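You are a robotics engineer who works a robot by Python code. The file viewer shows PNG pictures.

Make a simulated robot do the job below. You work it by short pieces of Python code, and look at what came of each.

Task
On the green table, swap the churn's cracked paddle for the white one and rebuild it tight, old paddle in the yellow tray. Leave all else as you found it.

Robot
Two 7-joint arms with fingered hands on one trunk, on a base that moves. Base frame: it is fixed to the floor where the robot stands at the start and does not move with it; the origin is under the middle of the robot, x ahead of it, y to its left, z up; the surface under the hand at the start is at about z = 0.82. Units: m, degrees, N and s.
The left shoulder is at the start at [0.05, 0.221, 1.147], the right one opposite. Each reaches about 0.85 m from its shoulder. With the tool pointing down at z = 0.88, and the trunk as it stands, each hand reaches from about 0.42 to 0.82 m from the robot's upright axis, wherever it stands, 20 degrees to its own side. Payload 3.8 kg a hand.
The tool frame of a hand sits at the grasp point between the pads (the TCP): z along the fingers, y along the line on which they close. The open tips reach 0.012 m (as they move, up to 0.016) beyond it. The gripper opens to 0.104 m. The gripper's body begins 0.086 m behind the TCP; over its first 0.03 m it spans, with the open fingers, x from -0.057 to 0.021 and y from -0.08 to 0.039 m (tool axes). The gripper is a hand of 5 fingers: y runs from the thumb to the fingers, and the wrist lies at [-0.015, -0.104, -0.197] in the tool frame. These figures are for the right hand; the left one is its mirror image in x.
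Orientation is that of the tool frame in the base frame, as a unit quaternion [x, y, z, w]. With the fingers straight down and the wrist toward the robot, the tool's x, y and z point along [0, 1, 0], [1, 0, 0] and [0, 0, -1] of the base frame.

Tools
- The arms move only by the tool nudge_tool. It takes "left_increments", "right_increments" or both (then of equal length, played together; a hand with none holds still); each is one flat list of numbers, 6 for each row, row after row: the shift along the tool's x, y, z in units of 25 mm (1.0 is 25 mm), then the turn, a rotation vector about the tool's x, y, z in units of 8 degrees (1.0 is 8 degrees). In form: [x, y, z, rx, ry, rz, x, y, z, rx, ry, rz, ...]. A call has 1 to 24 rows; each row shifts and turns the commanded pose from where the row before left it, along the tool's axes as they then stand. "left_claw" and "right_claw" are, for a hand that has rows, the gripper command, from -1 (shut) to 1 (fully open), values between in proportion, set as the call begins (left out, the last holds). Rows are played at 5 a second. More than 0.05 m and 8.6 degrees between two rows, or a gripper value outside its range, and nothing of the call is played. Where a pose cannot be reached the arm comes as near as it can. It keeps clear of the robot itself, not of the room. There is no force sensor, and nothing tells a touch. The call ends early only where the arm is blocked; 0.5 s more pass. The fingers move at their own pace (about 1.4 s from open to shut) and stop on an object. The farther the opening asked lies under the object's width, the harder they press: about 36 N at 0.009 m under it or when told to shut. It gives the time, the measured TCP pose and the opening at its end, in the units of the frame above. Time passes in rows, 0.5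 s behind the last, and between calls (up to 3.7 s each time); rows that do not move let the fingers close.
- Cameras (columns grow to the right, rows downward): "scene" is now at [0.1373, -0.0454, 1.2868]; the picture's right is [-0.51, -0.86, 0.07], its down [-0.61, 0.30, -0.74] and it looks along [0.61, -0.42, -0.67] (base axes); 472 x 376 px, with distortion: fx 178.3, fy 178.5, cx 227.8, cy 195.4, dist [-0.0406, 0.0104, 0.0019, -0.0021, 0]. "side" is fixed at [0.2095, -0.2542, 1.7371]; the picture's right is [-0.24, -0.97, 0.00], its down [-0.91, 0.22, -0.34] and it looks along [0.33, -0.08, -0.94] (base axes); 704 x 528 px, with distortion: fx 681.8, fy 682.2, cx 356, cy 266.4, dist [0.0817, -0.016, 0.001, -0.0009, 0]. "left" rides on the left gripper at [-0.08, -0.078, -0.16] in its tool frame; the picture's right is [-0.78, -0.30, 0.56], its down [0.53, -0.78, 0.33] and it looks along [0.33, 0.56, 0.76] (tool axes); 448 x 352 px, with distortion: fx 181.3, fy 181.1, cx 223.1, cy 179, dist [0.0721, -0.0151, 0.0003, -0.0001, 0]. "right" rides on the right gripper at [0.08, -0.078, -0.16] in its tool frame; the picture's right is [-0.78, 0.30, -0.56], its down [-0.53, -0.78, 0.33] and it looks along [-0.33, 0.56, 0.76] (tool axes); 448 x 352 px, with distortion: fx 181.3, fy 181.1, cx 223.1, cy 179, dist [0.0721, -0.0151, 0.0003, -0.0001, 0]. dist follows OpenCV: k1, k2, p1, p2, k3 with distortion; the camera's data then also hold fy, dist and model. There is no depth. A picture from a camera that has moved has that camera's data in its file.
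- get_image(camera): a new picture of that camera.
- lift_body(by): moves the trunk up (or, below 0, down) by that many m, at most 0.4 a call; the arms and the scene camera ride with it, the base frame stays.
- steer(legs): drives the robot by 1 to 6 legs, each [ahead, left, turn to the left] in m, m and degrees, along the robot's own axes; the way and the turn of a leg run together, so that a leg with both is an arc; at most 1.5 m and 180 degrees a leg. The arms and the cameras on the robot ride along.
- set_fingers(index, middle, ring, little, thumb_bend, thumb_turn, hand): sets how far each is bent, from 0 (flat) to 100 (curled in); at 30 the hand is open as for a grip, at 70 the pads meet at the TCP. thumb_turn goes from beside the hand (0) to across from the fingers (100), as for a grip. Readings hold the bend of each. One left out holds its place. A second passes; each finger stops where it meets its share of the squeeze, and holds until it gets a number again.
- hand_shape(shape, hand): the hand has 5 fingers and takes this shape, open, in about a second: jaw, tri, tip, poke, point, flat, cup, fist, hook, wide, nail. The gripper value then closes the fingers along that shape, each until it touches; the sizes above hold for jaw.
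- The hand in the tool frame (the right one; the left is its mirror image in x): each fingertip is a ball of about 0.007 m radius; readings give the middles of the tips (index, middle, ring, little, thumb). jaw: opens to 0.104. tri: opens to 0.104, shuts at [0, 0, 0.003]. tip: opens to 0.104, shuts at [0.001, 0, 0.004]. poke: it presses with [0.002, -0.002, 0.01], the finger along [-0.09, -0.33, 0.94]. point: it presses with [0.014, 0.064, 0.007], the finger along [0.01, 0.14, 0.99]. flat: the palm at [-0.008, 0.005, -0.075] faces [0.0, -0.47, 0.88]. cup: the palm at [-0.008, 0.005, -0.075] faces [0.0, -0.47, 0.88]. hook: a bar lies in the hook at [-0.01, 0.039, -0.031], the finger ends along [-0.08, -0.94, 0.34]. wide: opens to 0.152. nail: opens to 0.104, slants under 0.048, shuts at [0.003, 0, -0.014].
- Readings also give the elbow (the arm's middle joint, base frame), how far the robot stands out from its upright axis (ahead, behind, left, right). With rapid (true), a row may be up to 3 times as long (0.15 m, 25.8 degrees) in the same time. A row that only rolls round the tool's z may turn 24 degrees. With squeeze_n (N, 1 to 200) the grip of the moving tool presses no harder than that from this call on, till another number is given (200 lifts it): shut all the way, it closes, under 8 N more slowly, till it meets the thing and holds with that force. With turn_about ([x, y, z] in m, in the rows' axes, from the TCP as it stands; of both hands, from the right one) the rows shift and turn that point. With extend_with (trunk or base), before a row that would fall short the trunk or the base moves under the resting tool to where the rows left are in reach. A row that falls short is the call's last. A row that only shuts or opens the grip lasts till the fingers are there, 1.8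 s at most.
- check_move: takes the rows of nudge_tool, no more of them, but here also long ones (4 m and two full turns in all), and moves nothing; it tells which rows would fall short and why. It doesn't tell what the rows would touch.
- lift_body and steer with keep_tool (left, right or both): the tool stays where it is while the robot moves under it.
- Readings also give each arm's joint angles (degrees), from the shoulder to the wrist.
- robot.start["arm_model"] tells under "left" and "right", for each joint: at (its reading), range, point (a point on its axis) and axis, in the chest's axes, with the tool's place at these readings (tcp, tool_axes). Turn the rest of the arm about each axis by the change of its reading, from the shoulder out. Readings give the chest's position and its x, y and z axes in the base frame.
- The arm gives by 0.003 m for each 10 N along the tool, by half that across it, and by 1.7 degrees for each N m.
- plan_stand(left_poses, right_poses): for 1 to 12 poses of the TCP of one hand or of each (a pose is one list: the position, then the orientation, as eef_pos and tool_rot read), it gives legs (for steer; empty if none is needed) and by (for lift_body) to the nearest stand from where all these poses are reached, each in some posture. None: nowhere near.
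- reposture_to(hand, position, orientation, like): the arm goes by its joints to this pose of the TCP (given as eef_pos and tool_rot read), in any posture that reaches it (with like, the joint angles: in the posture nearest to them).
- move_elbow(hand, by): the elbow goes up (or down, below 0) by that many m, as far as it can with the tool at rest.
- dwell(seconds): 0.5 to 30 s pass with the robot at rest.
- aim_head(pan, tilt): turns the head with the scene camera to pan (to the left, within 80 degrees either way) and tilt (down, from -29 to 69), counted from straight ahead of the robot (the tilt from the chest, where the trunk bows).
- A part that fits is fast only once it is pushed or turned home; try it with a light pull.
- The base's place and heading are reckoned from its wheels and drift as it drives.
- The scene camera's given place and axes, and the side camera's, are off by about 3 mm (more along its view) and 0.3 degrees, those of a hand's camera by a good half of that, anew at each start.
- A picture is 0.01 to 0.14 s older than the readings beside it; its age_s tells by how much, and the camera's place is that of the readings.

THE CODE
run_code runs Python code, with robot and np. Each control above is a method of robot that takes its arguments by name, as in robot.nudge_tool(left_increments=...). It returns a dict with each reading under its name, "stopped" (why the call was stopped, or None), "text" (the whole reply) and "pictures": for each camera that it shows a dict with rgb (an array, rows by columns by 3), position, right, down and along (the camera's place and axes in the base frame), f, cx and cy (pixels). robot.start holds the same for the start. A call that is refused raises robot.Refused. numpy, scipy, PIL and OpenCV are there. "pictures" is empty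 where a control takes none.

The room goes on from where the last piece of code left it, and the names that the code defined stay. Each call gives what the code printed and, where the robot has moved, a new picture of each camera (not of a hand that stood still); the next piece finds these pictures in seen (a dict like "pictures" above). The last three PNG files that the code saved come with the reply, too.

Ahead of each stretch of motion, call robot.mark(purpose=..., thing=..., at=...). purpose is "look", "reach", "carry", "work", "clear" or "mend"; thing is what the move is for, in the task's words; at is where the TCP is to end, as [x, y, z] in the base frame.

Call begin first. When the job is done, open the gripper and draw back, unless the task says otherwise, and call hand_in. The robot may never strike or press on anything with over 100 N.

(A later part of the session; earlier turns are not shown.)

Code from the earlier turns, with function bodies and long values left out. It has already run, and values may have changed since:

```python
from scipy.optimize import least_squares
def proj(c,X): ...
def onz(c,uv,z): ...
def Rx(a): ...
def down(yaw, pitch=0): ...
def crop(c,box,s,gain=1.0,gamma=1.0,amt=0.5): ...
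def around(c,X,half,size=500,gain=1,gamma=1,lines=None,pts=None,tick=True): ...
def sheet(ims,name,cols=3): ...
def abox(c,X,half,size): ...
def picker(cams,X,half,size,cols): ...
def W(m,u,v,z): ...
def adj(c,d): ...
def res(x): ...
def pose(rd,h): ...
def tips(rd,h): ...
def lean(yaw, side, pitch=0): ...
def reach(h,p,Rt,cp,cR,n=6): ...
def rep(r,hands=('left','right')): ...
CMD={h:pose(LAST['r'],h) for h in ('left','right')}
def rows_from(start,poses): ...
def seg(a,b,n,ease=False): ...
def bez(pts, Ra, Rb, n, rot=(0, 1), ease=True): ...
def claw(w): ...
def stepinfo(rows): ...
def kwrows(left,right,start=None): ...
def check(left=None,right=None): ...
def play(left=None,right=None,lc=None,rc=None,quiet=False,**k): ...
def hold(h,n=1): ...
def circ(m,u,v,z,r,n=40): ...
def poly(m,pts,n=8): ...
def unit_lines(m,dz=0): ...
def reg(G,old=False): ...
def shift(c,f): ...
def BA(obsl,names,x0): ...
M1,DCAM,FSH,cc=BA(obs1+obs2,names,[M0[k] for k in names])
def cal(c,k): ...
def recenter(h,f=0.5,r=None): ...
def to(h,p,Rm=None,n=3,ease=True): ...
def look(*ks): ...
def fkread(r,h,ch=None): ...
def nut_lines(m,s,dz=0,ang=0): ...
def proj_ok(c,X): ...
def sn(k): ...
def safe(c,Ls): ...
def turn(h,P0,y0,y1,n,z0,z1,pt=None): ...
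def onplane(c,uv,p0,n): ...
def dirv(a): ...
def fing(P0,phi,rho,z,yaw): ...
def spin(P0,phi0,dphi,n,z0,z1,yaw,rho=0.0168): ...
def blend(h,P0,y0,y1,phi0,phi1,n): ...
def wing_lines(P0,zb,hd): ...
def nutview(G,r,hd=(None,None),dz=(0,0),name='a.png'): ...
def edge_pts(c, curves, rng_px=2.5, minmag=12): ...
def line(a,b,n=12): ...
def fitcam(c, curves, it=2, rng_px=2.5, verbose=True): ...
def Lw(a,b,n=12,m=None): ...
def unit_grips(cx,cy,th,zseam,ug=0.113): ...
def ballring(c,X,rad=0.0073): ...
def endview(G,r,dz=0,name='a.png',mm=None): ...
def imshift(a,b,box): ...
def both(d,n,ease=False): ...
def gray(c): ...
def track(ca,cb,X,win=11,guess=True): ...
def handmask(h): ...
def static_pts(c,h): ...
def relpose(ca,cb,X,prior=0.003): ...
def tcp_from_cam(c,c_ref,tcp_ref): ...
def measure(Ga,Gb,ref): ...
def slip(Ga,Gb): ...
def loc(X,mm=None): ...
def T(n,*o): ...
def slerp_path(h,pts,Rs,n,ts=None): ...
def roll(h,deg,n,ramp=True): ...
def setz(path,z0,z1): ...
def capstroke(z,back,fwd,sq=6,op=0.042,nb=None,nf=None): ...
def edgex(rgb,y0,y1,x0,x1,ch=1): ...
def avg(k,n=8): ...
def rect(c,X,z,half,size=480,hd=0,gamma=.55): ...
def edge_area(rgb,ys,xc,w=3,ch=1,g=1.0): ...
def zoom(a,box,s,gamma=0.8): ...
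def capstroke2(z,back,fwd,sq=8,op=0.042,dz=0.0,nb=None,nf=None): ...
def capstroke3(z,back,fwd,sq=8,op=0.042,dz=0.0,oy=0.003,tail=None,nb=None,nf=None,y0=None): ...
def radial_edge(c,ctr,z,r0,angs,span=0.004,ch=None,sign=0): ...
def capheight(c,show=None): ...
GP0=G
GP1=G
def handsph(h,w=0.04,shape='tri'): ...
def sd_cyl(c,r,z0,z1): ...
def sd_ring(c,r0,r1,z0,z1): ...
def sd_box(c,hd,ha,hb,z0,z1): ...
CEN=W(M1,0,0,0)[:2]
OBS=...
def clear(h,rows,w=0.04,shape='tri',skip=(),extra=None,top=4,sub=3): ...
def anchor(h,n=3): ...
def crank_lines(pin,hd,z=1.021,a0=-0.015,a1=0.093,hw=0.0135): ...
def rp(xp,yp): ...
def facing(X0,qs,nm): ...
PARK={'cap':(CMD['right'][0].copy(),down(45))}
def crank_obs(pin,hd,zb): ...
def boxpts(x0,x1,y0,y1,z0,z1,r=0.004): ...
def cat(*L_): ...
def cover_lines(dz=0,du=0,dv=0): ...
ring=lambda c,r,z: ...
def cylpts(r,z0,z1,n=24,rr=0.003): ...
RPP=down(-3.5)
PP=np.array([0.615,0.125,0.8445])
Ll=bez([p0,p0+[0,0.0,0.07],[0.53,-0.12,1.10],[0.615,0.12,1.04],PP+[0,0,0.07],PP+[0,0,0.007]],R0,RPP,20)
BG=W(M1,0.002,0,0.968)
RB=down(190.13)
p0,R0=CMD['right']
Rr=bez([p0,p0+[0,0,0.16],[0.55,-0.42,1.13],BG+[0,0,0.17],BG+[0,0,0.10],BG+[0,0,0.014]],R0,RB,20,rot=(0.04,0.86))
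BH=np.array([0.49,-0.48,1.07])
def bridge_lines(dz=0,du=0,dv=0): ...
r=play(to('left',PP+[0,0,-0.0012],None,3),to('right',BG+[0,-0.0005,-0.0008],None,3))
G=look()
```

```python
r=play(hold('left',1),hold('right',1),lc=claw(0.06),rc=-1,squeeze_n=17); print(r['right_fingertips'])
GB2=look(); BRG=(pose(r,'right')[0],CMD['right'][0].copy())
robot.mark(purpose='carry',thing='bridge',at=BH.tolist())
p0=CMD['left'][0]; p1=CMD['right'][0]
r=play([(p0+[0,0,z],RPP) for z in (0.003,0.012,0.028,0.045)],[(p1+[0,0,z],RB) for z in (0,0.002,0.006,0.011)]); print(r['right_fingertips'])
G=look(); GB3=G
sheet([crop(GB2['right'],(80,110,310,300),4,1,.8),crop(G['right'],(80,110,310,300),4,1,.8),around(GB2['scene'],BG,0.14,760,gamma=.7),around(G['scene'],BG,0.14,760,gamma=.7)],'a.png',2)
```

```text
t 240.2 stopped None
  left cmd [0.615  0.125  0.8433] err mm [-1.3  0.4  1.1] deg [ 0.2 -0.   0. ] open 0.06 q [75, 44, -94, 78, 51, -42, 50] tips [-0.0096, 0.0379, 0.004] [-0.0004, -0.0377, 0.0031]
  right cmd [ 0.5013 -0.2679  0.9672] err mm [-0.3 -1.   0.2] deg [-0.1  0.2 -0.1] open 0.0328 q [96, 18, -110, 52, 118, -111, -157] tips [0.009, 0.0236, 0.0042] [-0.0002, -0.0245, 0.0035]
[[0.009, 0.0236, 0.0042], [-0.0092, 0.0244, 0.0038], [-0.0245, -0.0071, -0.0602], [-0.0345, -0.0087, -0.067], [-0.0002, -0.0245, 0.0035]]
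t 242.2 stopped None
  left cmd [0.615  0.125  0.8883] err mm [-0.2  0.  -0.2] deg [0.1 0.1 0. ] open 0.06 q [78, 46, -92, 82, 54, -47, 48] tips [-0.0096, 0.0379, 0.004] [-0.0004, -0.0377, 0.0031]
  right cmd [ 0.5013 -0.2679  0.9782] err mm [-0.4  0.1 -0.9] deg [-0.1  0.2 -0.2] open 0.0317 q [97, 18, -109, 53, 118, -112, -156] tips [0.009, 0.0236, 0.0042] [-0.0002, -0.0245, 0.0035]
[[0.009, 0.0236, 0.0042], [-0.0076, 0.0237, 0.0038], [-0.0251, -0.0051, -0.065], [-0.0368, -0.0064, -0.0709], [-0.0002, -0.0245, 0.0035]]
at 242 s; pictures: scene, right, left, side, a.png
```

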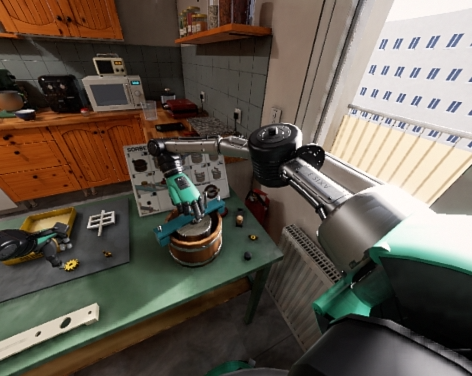

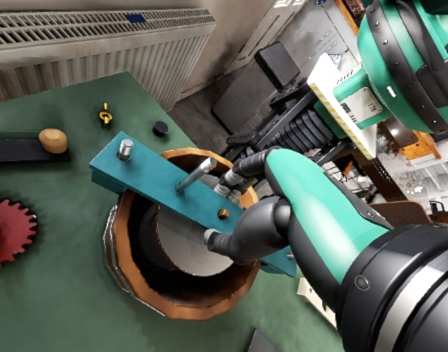

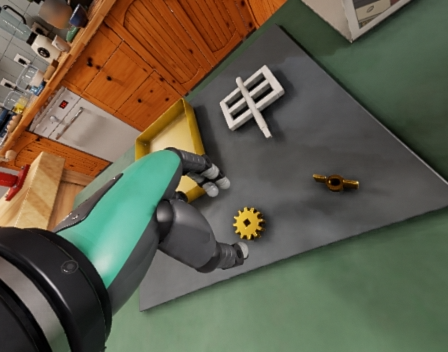

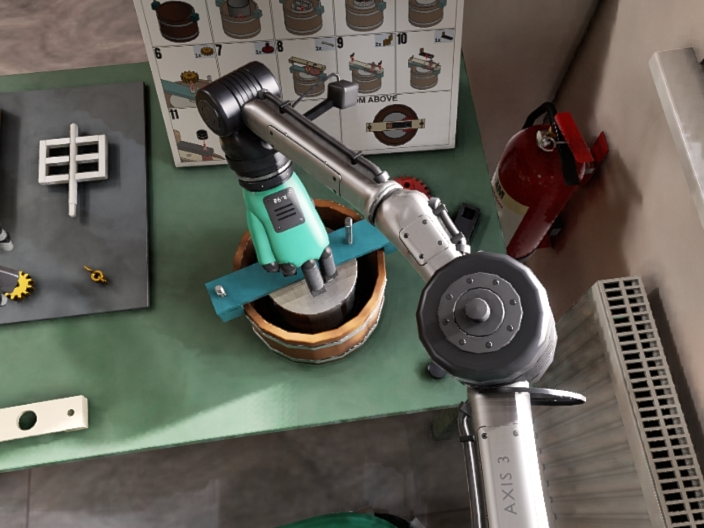

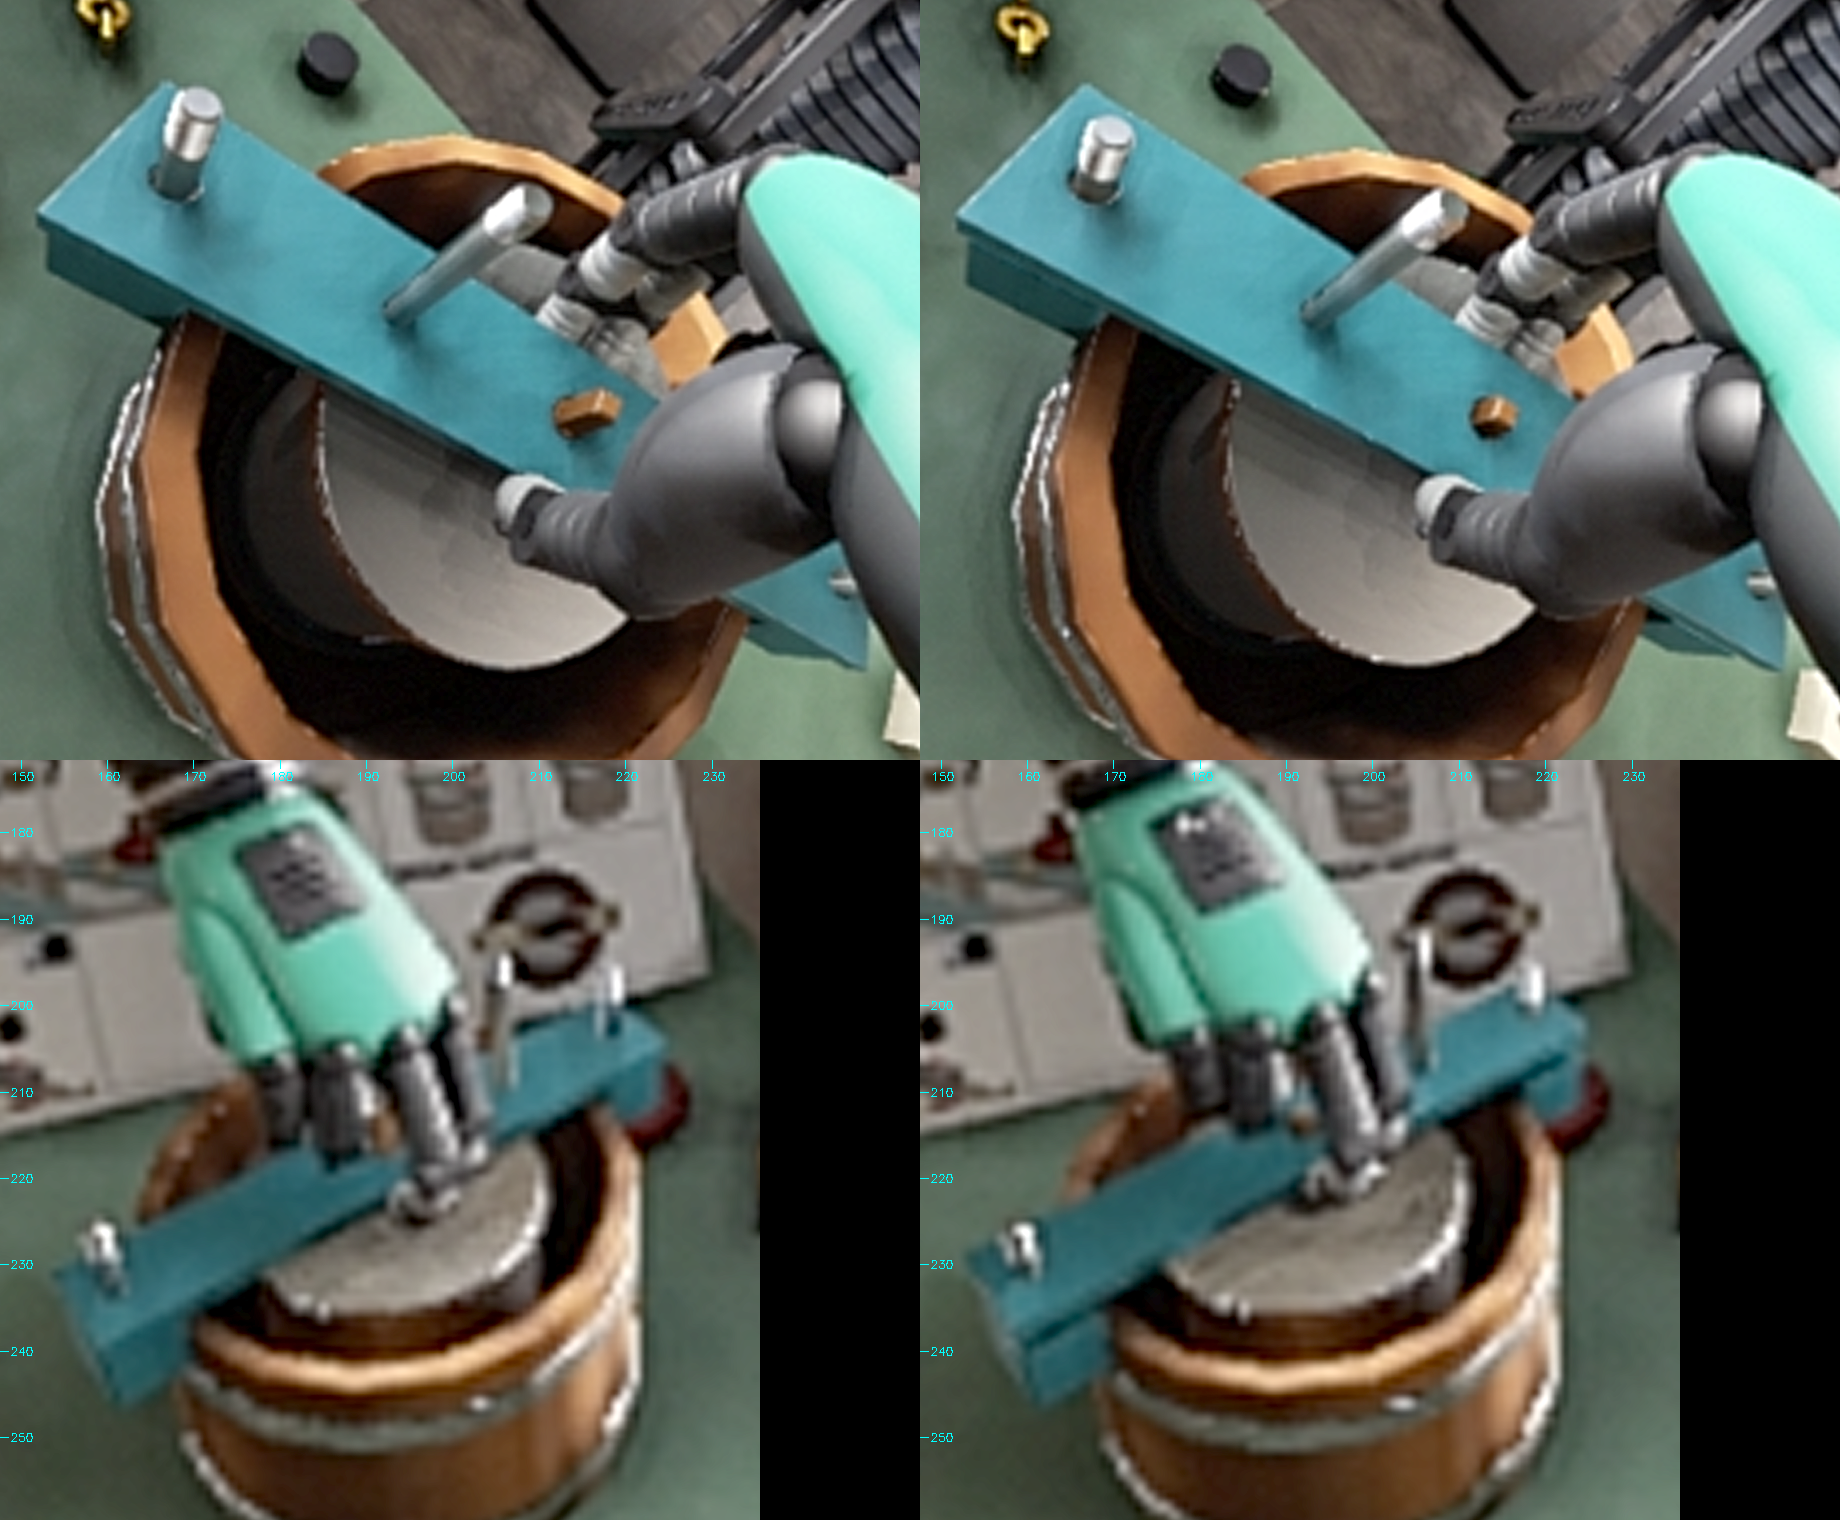

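```python
p1=BRG[1]
r=play(None,[(p1+[0,0,z],RB) for z in (0.018,0.026,0.034,0.041,0.046)]); print(r['right_fingertips'])
G=look(); GB4=G; GB4['right']=avg('right',3)
sheet([crop(G['right'],(80,110,310,300),4,1,.8),around(G['scene'],BG+[0,0,0.02],0.14,760,gamma=.7),around(G['side'],BG+[0,0,0.02],0.14,760,gamma=.7)],'a.png',2)
```

```text
t 243.7 stopped None
  right cmd [ 0.5013 -0.2679  1.0132] err mm [-0.   0.3  1.4] deg [-0.1  0.2 -0.1] open 0.0318 q [101, 19, -110, 54, 121, -115, -155] tips [0.009, 0.0236, 0.0042] [-0.0007, -0.0261, 0.0026]
[[0.009, 0.0236, 0.0042], [-0.0076, 0.0237, 0.0038], [-0.0251, -0.0051, -0.065], [-0.0368, -0.0064, -0.0709], [-0.0007, -0.0261, 0.0026]]
at 244 s; pictures: scene, right, side, a.png
```

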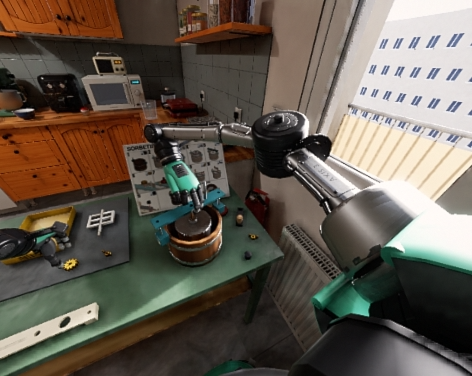

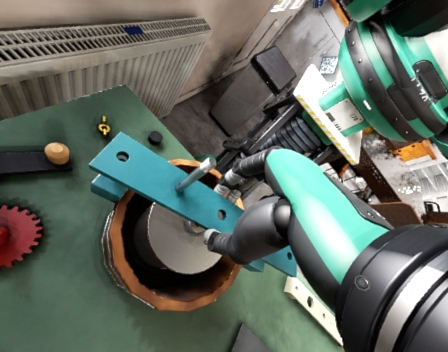

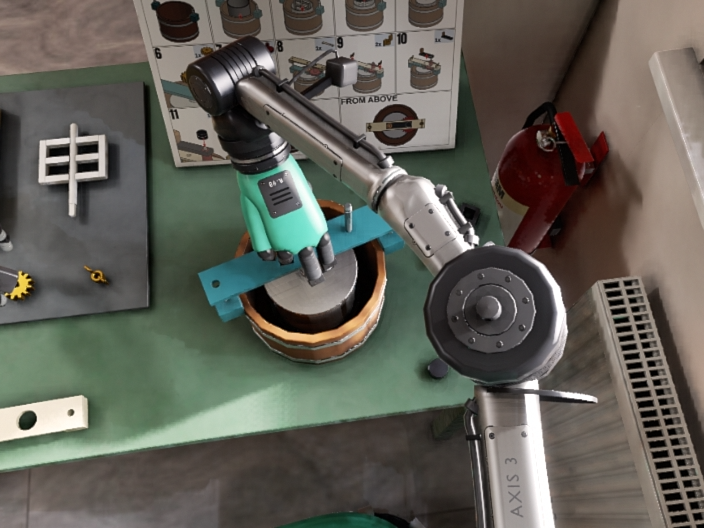

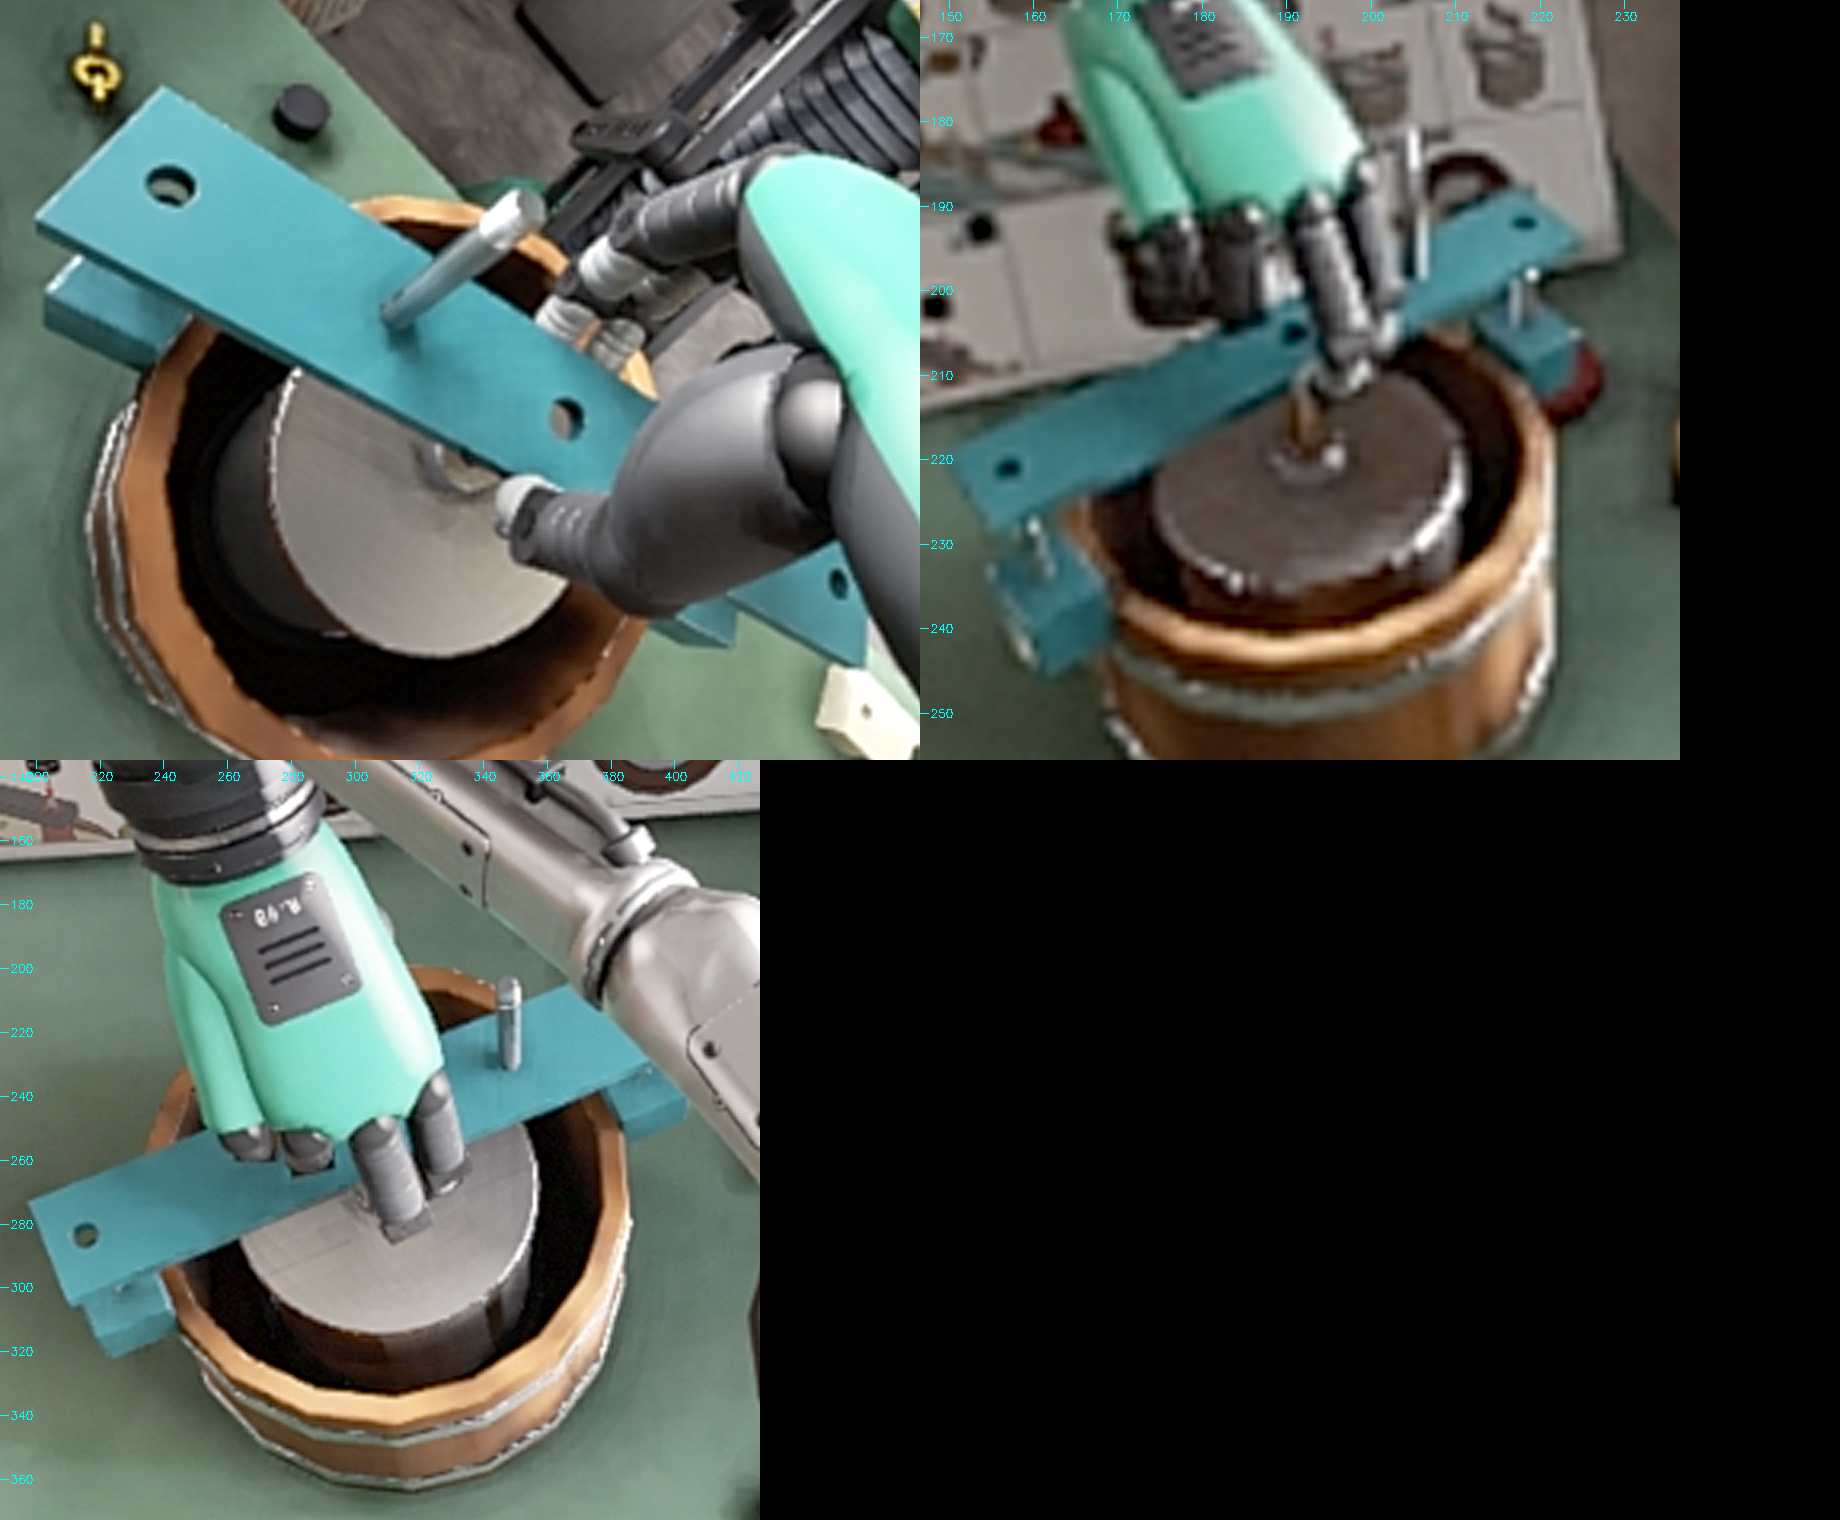

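```python
OBS['pinP']=sd_cyl((0.613,0.125),0.021,0.82,0.842)
for k in ('bridge','pin'): OBS.pop(k)
LBR=cat(boxpts(-0.124,0.12,-0.019,0.019,0,0.008),boxpts(0.048,0.056,-0.004,0.004,-0.063,0))
BH=np.array([0.49,-0.475,1.035]); RBH=down(85)
p0,R0=CMD['right']
Rr=bez([p0,p0+[0,0,0.035],[0.495,-0.40,1.055],BH],R0,RBH,15,rot=(0.08,1))
clear('right',Rr,0.038,extra=LBR)
p0,R0=CMD['left']; LH=np.array([0.495,-0.15,1.05])
Ll=bez([p0,p0+[0,0,0.12],[0.53,-0.03,1.06],LH],R0,down(0),15)
clear('left',Ll,0.05)
r=check(Ll,Rr)
r=play(Ll,Rr,lc=claw(0.05))
G=look(); GL0=G; GL0['side']=avg('side',3)
XL=np.r_[CEN,0.955]
sheet([around(G['side'],XL,0.075,700,gamma=.7),around(G['scene'],XL,0.075,700,gamma=.7),around(G['left'],XL,0.075,700,gamma=.7),around(G['right'],XL,0.075,700,gamma=.7)],'a.png',2)
```

```text
right clear: [('studL', 9, 'LOAD', 0.0), ('studR', 9, 'LOAD', 0.0), ('shaft', 24, 'LOAD', 0.0), ('lugL', 50, 'LOAD', 0.0)]
left clear: [('studL', 42, 'thumb', 14.0), ('pinP', 50, 'thumb', 0.0), ('lugL', 80, 'thumb', 14.0), ('nutL', 92, 'finger', 0.0)]
{'left_increments': (15, np.float64(33.2), np.float64(0.2)), 'right_increments': (15, np.float64(22.2), np.float64(7.6))}
every row is in reach
left fingertips at the last pose, as now bent (base frame): [[0.532, -0.159, 1.046], [0.532, -0.142, 1.046], [0.488, -0.126, 1.105], [0.487, -0.114, 1.112], [0.457, -0.151, 1.047]]
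right fingertips at the last pose, as now bent (base frame): [[0.483, -0.449, 1.032], [0.5, -0.451, 1.032], [0.514, -0.481, 1.101], [0.526, -0.483, 1.107], [0.488, -0.5, 1.033]]
t 247.3 stopped None
  left cmd [ 0.495 -0.15   1.05 ] err mm [ 0.6 -1.9 -0.8] deg [ 0.2 -0.1 -0.2] open 0.0497 q [93, 17, -87, 99, 53, -87, 82] tips [-0.009, 0.031, 0.004] [0.0002, -0.0329, 0.003]
  right cmd [ 0.49  -0.475  1.035] err mm [-0.7  0.4  0.4] deg [ 0.1 -0.1 -0. ] open 0.0317 q [107, 67, -108, 73, 134, -81, -85] tips [0.009, 0.0236, 0.0042] [-0.0007, -0.0261, 0.0026]
at 247 s; pictures: scene, right, left, side, a.png
```

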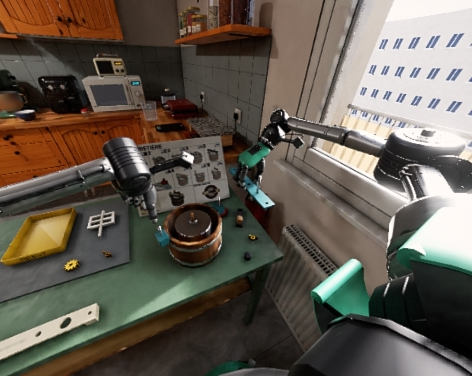

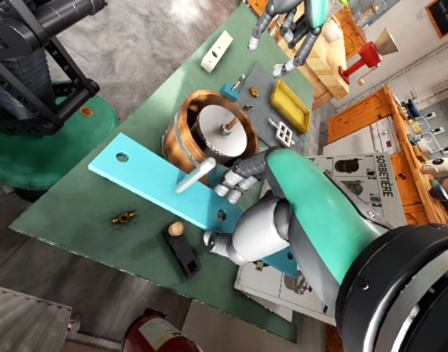

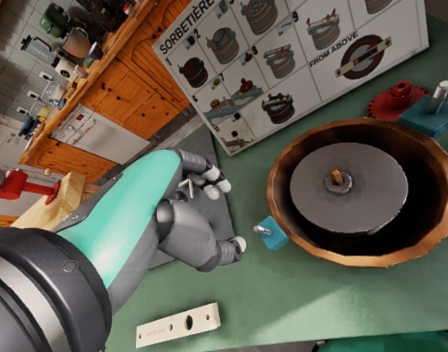

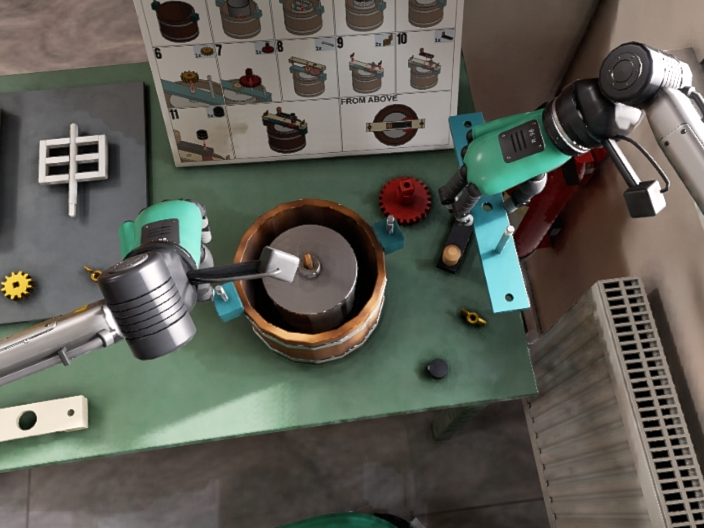

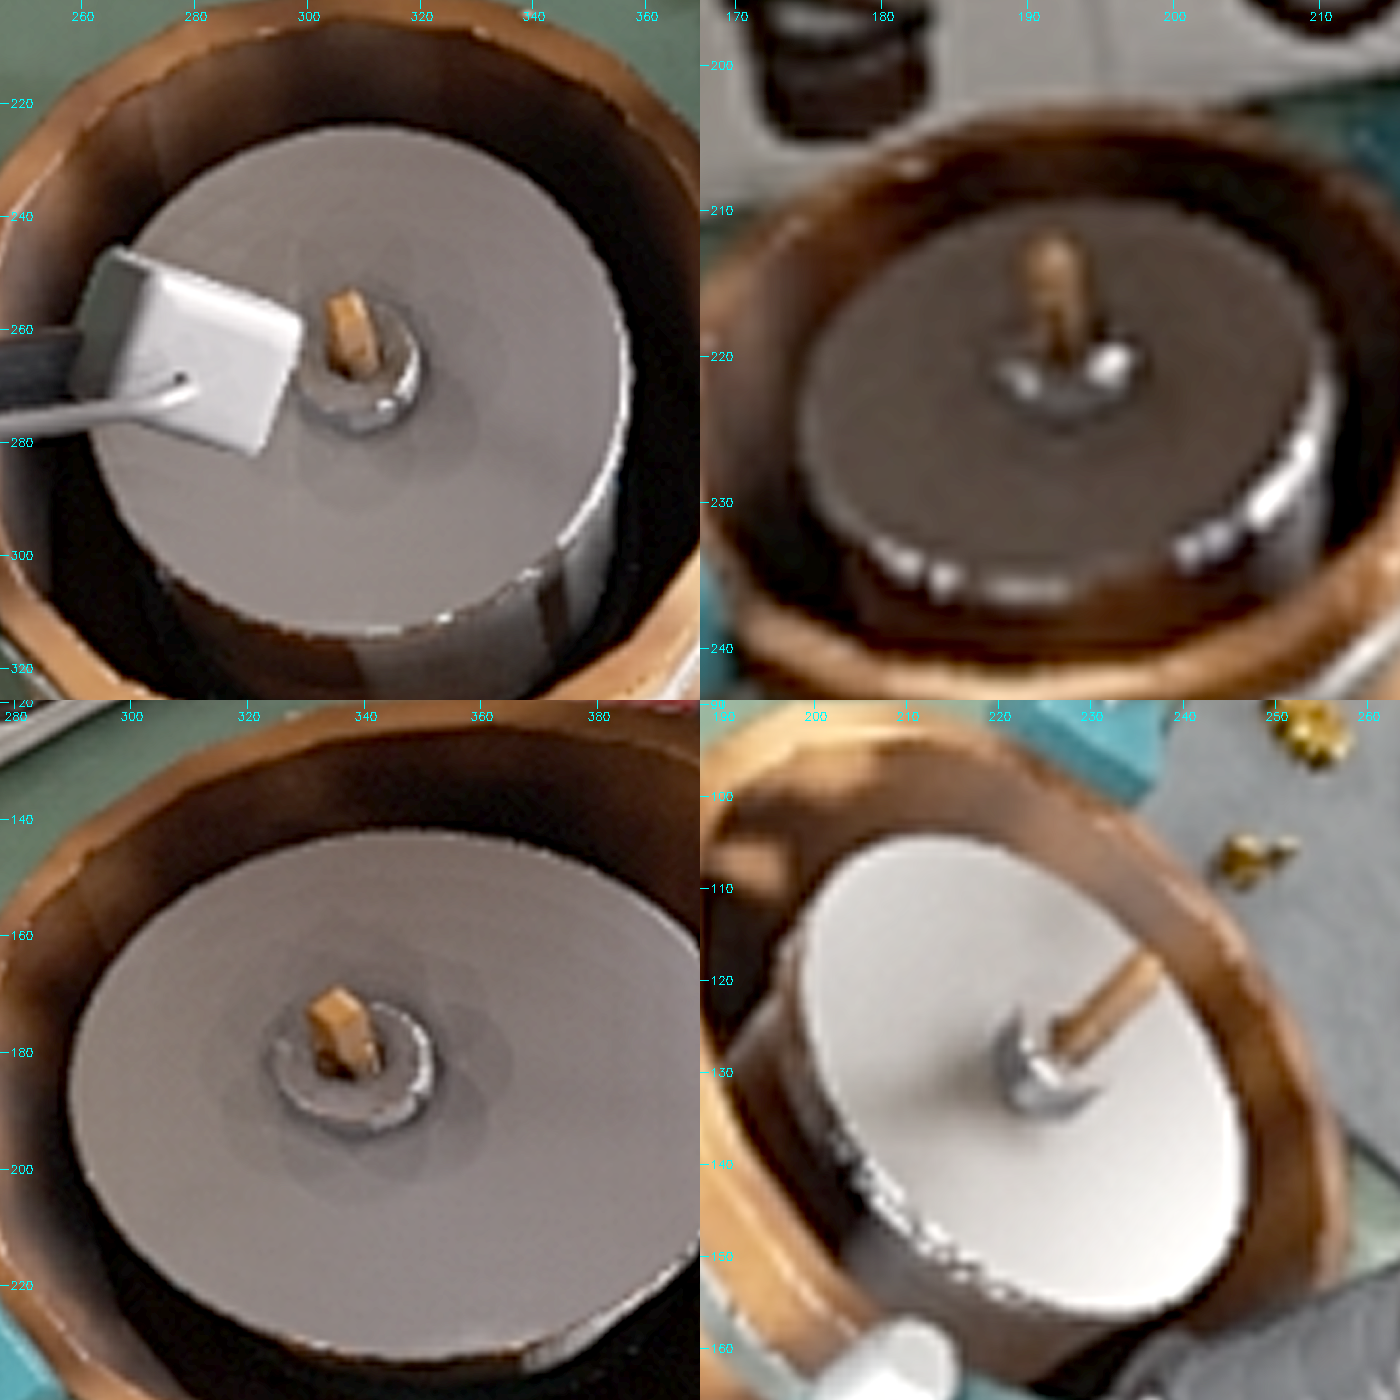

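```python
def rimfit(cams,ctr,z,r0,sel,span=0.005):
    obs=[]
    for c,angs in zip(cams,sel):
        e=radial_edge(c,ctr,z,r0,angs,span,None,0)
        for a_,(rr,st) in zip(angs,e): obs.append((c,proj(c,np.r_[ctr[:2],z]+rr*dirv(a_))[0]))
    def res(x): 
        return np.array([np.hypot(*(onz(c,uv,x[2])[:2]-x[:2]))-x[3] for c,uv in obs])*1000
    o=least_squares(res,[ctr[0],ctr[1],z,r0],loss='soft_l1',f_scale=0.4,x_scale=1e-3); return o.x,np.median(np.abs(o.fun))
cams=[GL0['side'],GL0['left'],GL0['right'],GB4['right']]
sel=[np.r_[np.arange(-80,60,8)],np.arange(-40,200,8),np.arange(-40,170,8),np.r_[np.arange(-70,40,8)]]
x,e=rimfit(cams,CEN,0.946,0.057,sel,0.006); print(x,e)
LID=x
ls=[ring(x,x[3],x[2]),(ring(x,0.0125,x[2]),(255,255,0)),(ring(x,0.0125,x[2]+0.008),(0,255,255))]
sheet([around(c,np.r_[x[:2],0.96],0.03,520,gamma=.7,lines=ls,pts=[np.r_[x[:2],0.985]]) for c in (GL0['side'],GL0['left'],GL0['right'],GP0['right'],GP1['right'],GB4['right'])],'a.png',3)
sheet([around(c,np.r_[x[:2],0.95],0.075,520,gamma=.7,lines=ls) for c in (GL0['side'],GL0['left'],GL0['right'],GP0['right'],GP1['right'],GB4['right'])],'b.png',3)
```

```text
[ 0.49967826 -0.26452217  0.9472877   0.05893807] 0.36020137963899135
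at 247 s; pictures: a.png, b.png
```

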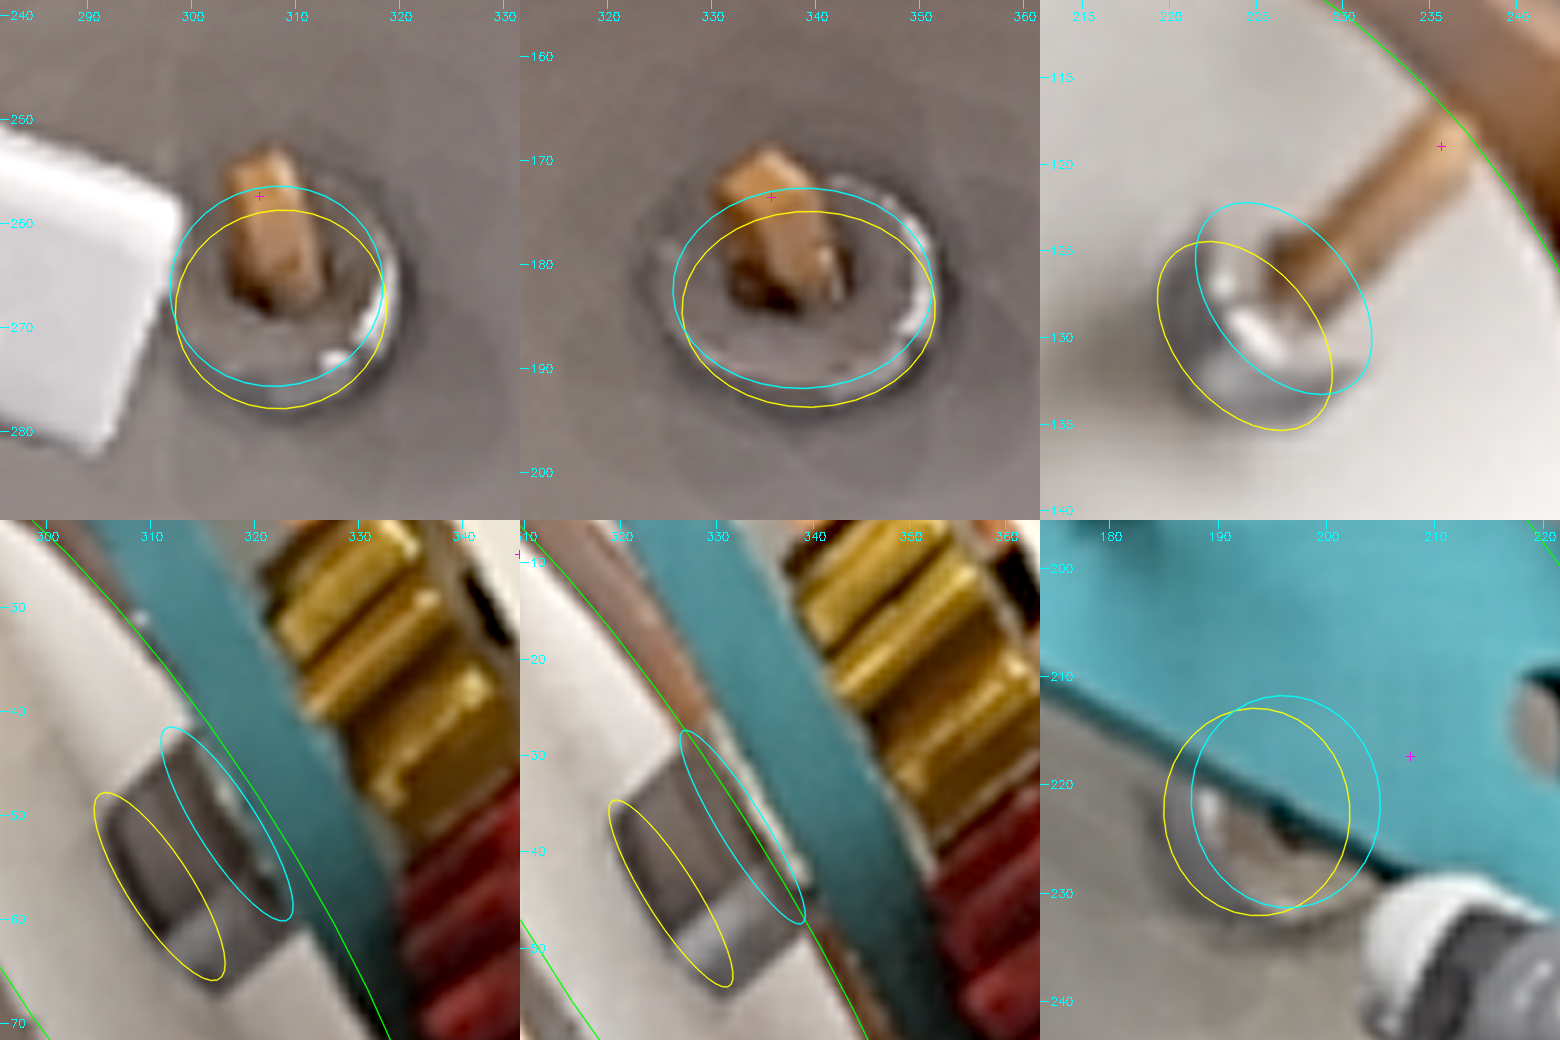

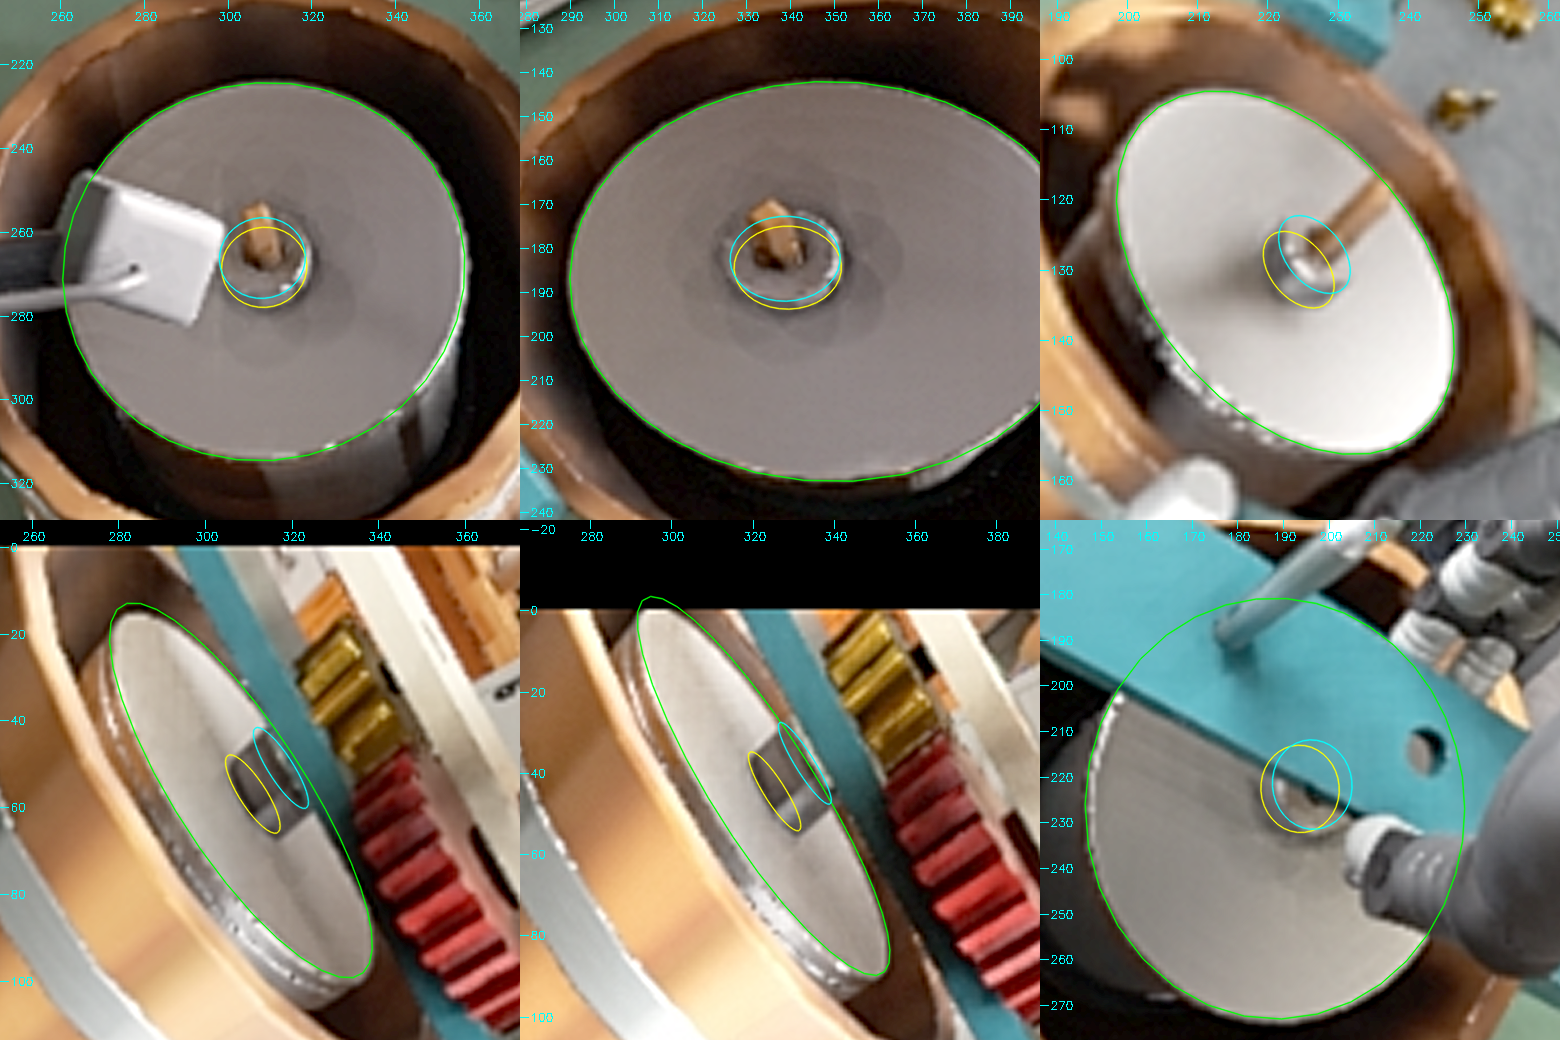

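```python
OBS['can']=sd_cyl(CEN,0.0585,0.82,0.9465)
LG=np.array([0.5002,-0.2652,0.9585]); RL=down(0)
anchor('left',2)
p0,R0=CMD['left']
Ll=bez([p0,[0.5,-0.25,1.055],LG+[0,0,0.07],LG+[0,0,0.003]],R0,RL,9)+[(LG,RL)]
clear('left',Ll,0.05,top=5)
robot.mark(purpose='reach',thing='lid',at=LG.tolist())
r=play(Ll,None,lc=claw(0.046))
G=look(); GL1=G
ls=[ring(LG,0.0585,0.9465),(ring(LG,0.013,0.9465),(255,255,0)),(ring(LG,0.013,0.9565),(0,255,255))]
sheet([around(G['left'],LG,0.045,700,gamma=.7,lines=ls),around(G['right'],LG,0.05,700,gamma=.7,lines=ls)],'a.png',2)
print(imshift(GL0['right']['rgb'],G['right']['rgb'],(100,135,150,185)))
```

```text
left anchored by [ 0.2 -1.  -0.5] [ 0.16 -0.   -0.07]
left clear: [('can', 1, 'finger', 9.0), ('shaft', 13, 'curled', 9.0), ('tub', 39, 'thumb', 9.0), ('studL', 42, 'thumb', 0.0), ('lugL', 53, 'curled', 9.0)]
t 249.6 stopped None
  left cmd [ 0.5002 -0.2652  0.9585] err mm [0.9 0.4 0.2] deg [0.  0.2 0.4] open 0.0458 q [84, -6, -93, 74, 45, -81, 85] tips [-0.0092, 0.0299, 0.0041] [0.0002, -0.0309, 0.0031]
(array([-0.04,  0.01], dtype=float32), 0.999)
at 250 s; pictures: scene, left, side, a.png
```

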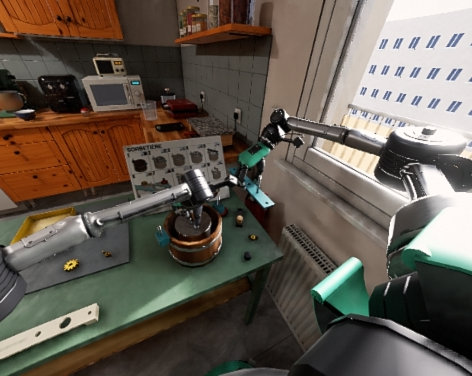

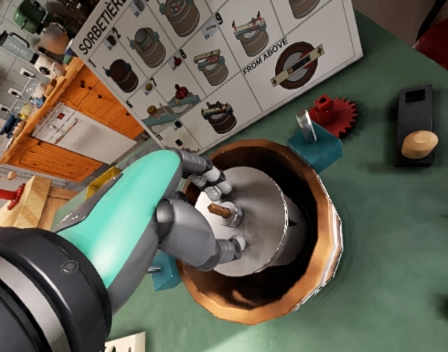

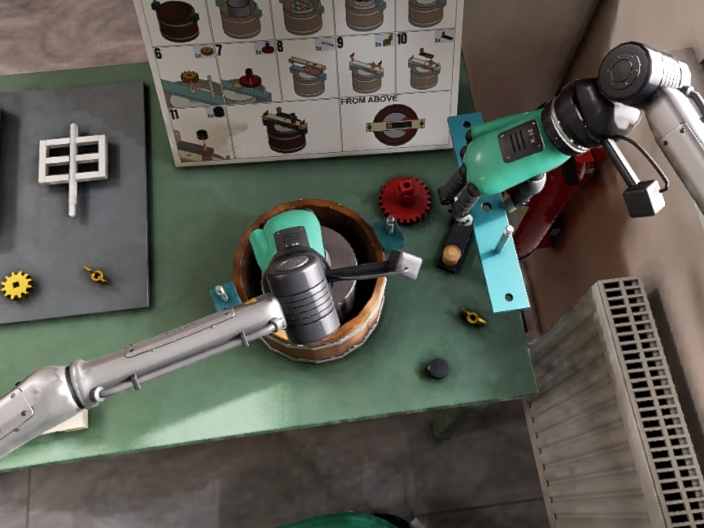

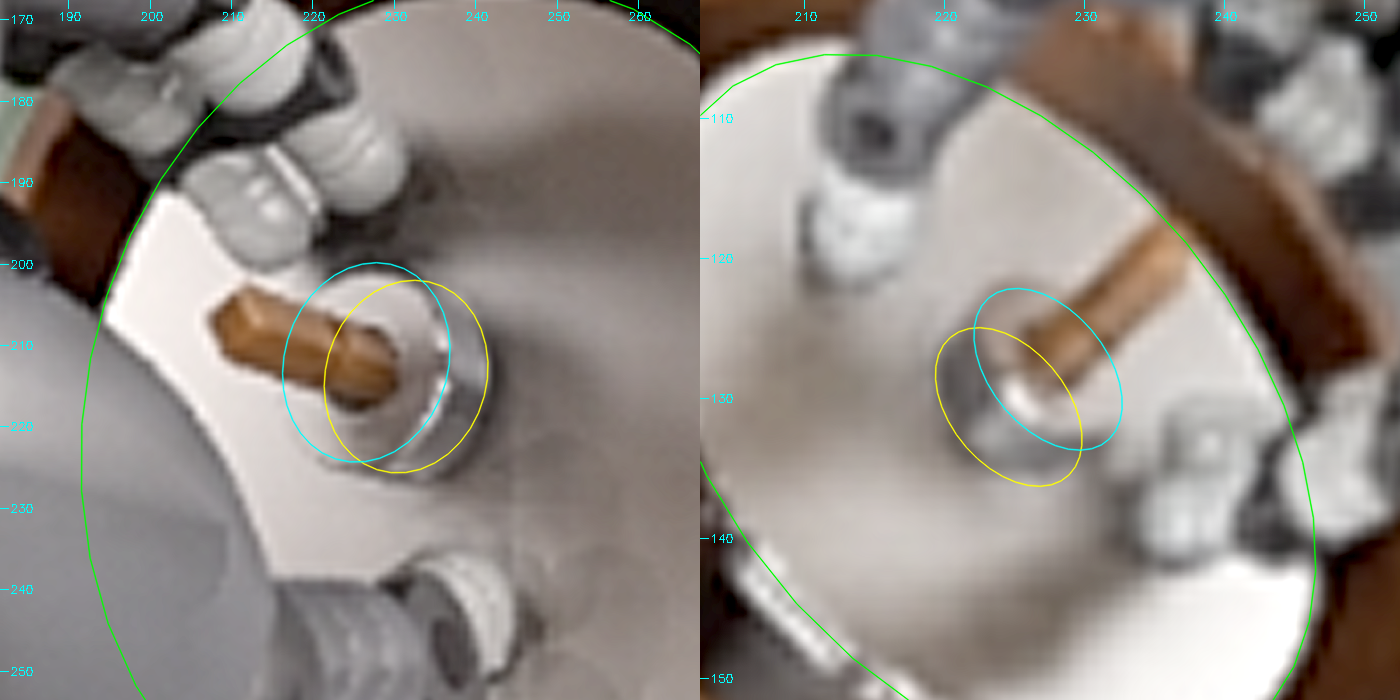

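```python
r=play([(LG+[-0.0005,0,-0.0008],RL)],None)
r=play(hold('left',1),None,lc=-1,squeeze_n=11); print(r['left_fingertips'])
GL2=look('left','right'); LIDG=(pose(r,'left')[0],CMD['left'][0].copy())
LP=np.array([0.47,-0.03,0.84])
robot.mark(purpose='carry',thing='lid',at=LP.tolist())
p1=CMD['left'][0]
r=play([(p1+[0,0,z],RL) for z in (0,0.003,0.008,0.015)],None); print(r['left_fingertips'])
G=look(); GL3=G
sheet([crop(GL2['left'],(180,150,310,290),5,1,.8),crop(G['left'],(180,150,310,290),5,1,.8),crop(GL2['right'],(185,90,265,170),8,1,.8),crop(G['right'],(185,90,265,170),8,1,.8)],'a.png',2)
```

```text
t 249.9 stopped None
  left cmd [ 0.4997 -0.2652  0.9577] err mm [1.3 0.4 0.9] deg [0.  0.2 0.4] open 0.0457 q [84, -6, -93, 74, 45, -81, 85] tips [-0.0092, 0.0299, 0.0041] [0.0002, -0.0309, 0.0031]
t 251.2 stopped None
  left cmd [ 0.4997 -0.2652  0.9577] err mm [1.8 0.7 0.8] deg [0.  0.2 0.4] open 0.0207 q [84, -6, -93, 74, 45, -81, 85] tips [-0.0091, 0.0168, 0.0039] [0.0005, -0.0194, 0.0026]
[[-0.0091, 0.0168, 0.0039], [0.0088, 0.0161, 0.0038], [0.0248, -0.0075, -0.0546], [0.0367, -0.008, -0.0609], [0.0005, -0.0194, 0.0026]]
t 252.5 stopped None
  left cmd [ 0.4997 -0.2652  0.9727] err mm [0.7 0.4 1. ] deg [0.  0.3 0.4] open 0.0178 q [86, -5, -92, 75, 46, -82, 84] tips [-0.0088, 0.0145, 0.0037] [-0.0013, -0.0183, 0.0033]
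[[-0.0088, 0.0145, 0.0037], [0.0101, 0.014, 0.0036], [0.0251, -0.0069, -0.0638], [0.0373, -0.0061, -0.069], [-0.0013, -0.0183, 0.0033]]
at 253 s; pictures: scene, left, side, a.png
```

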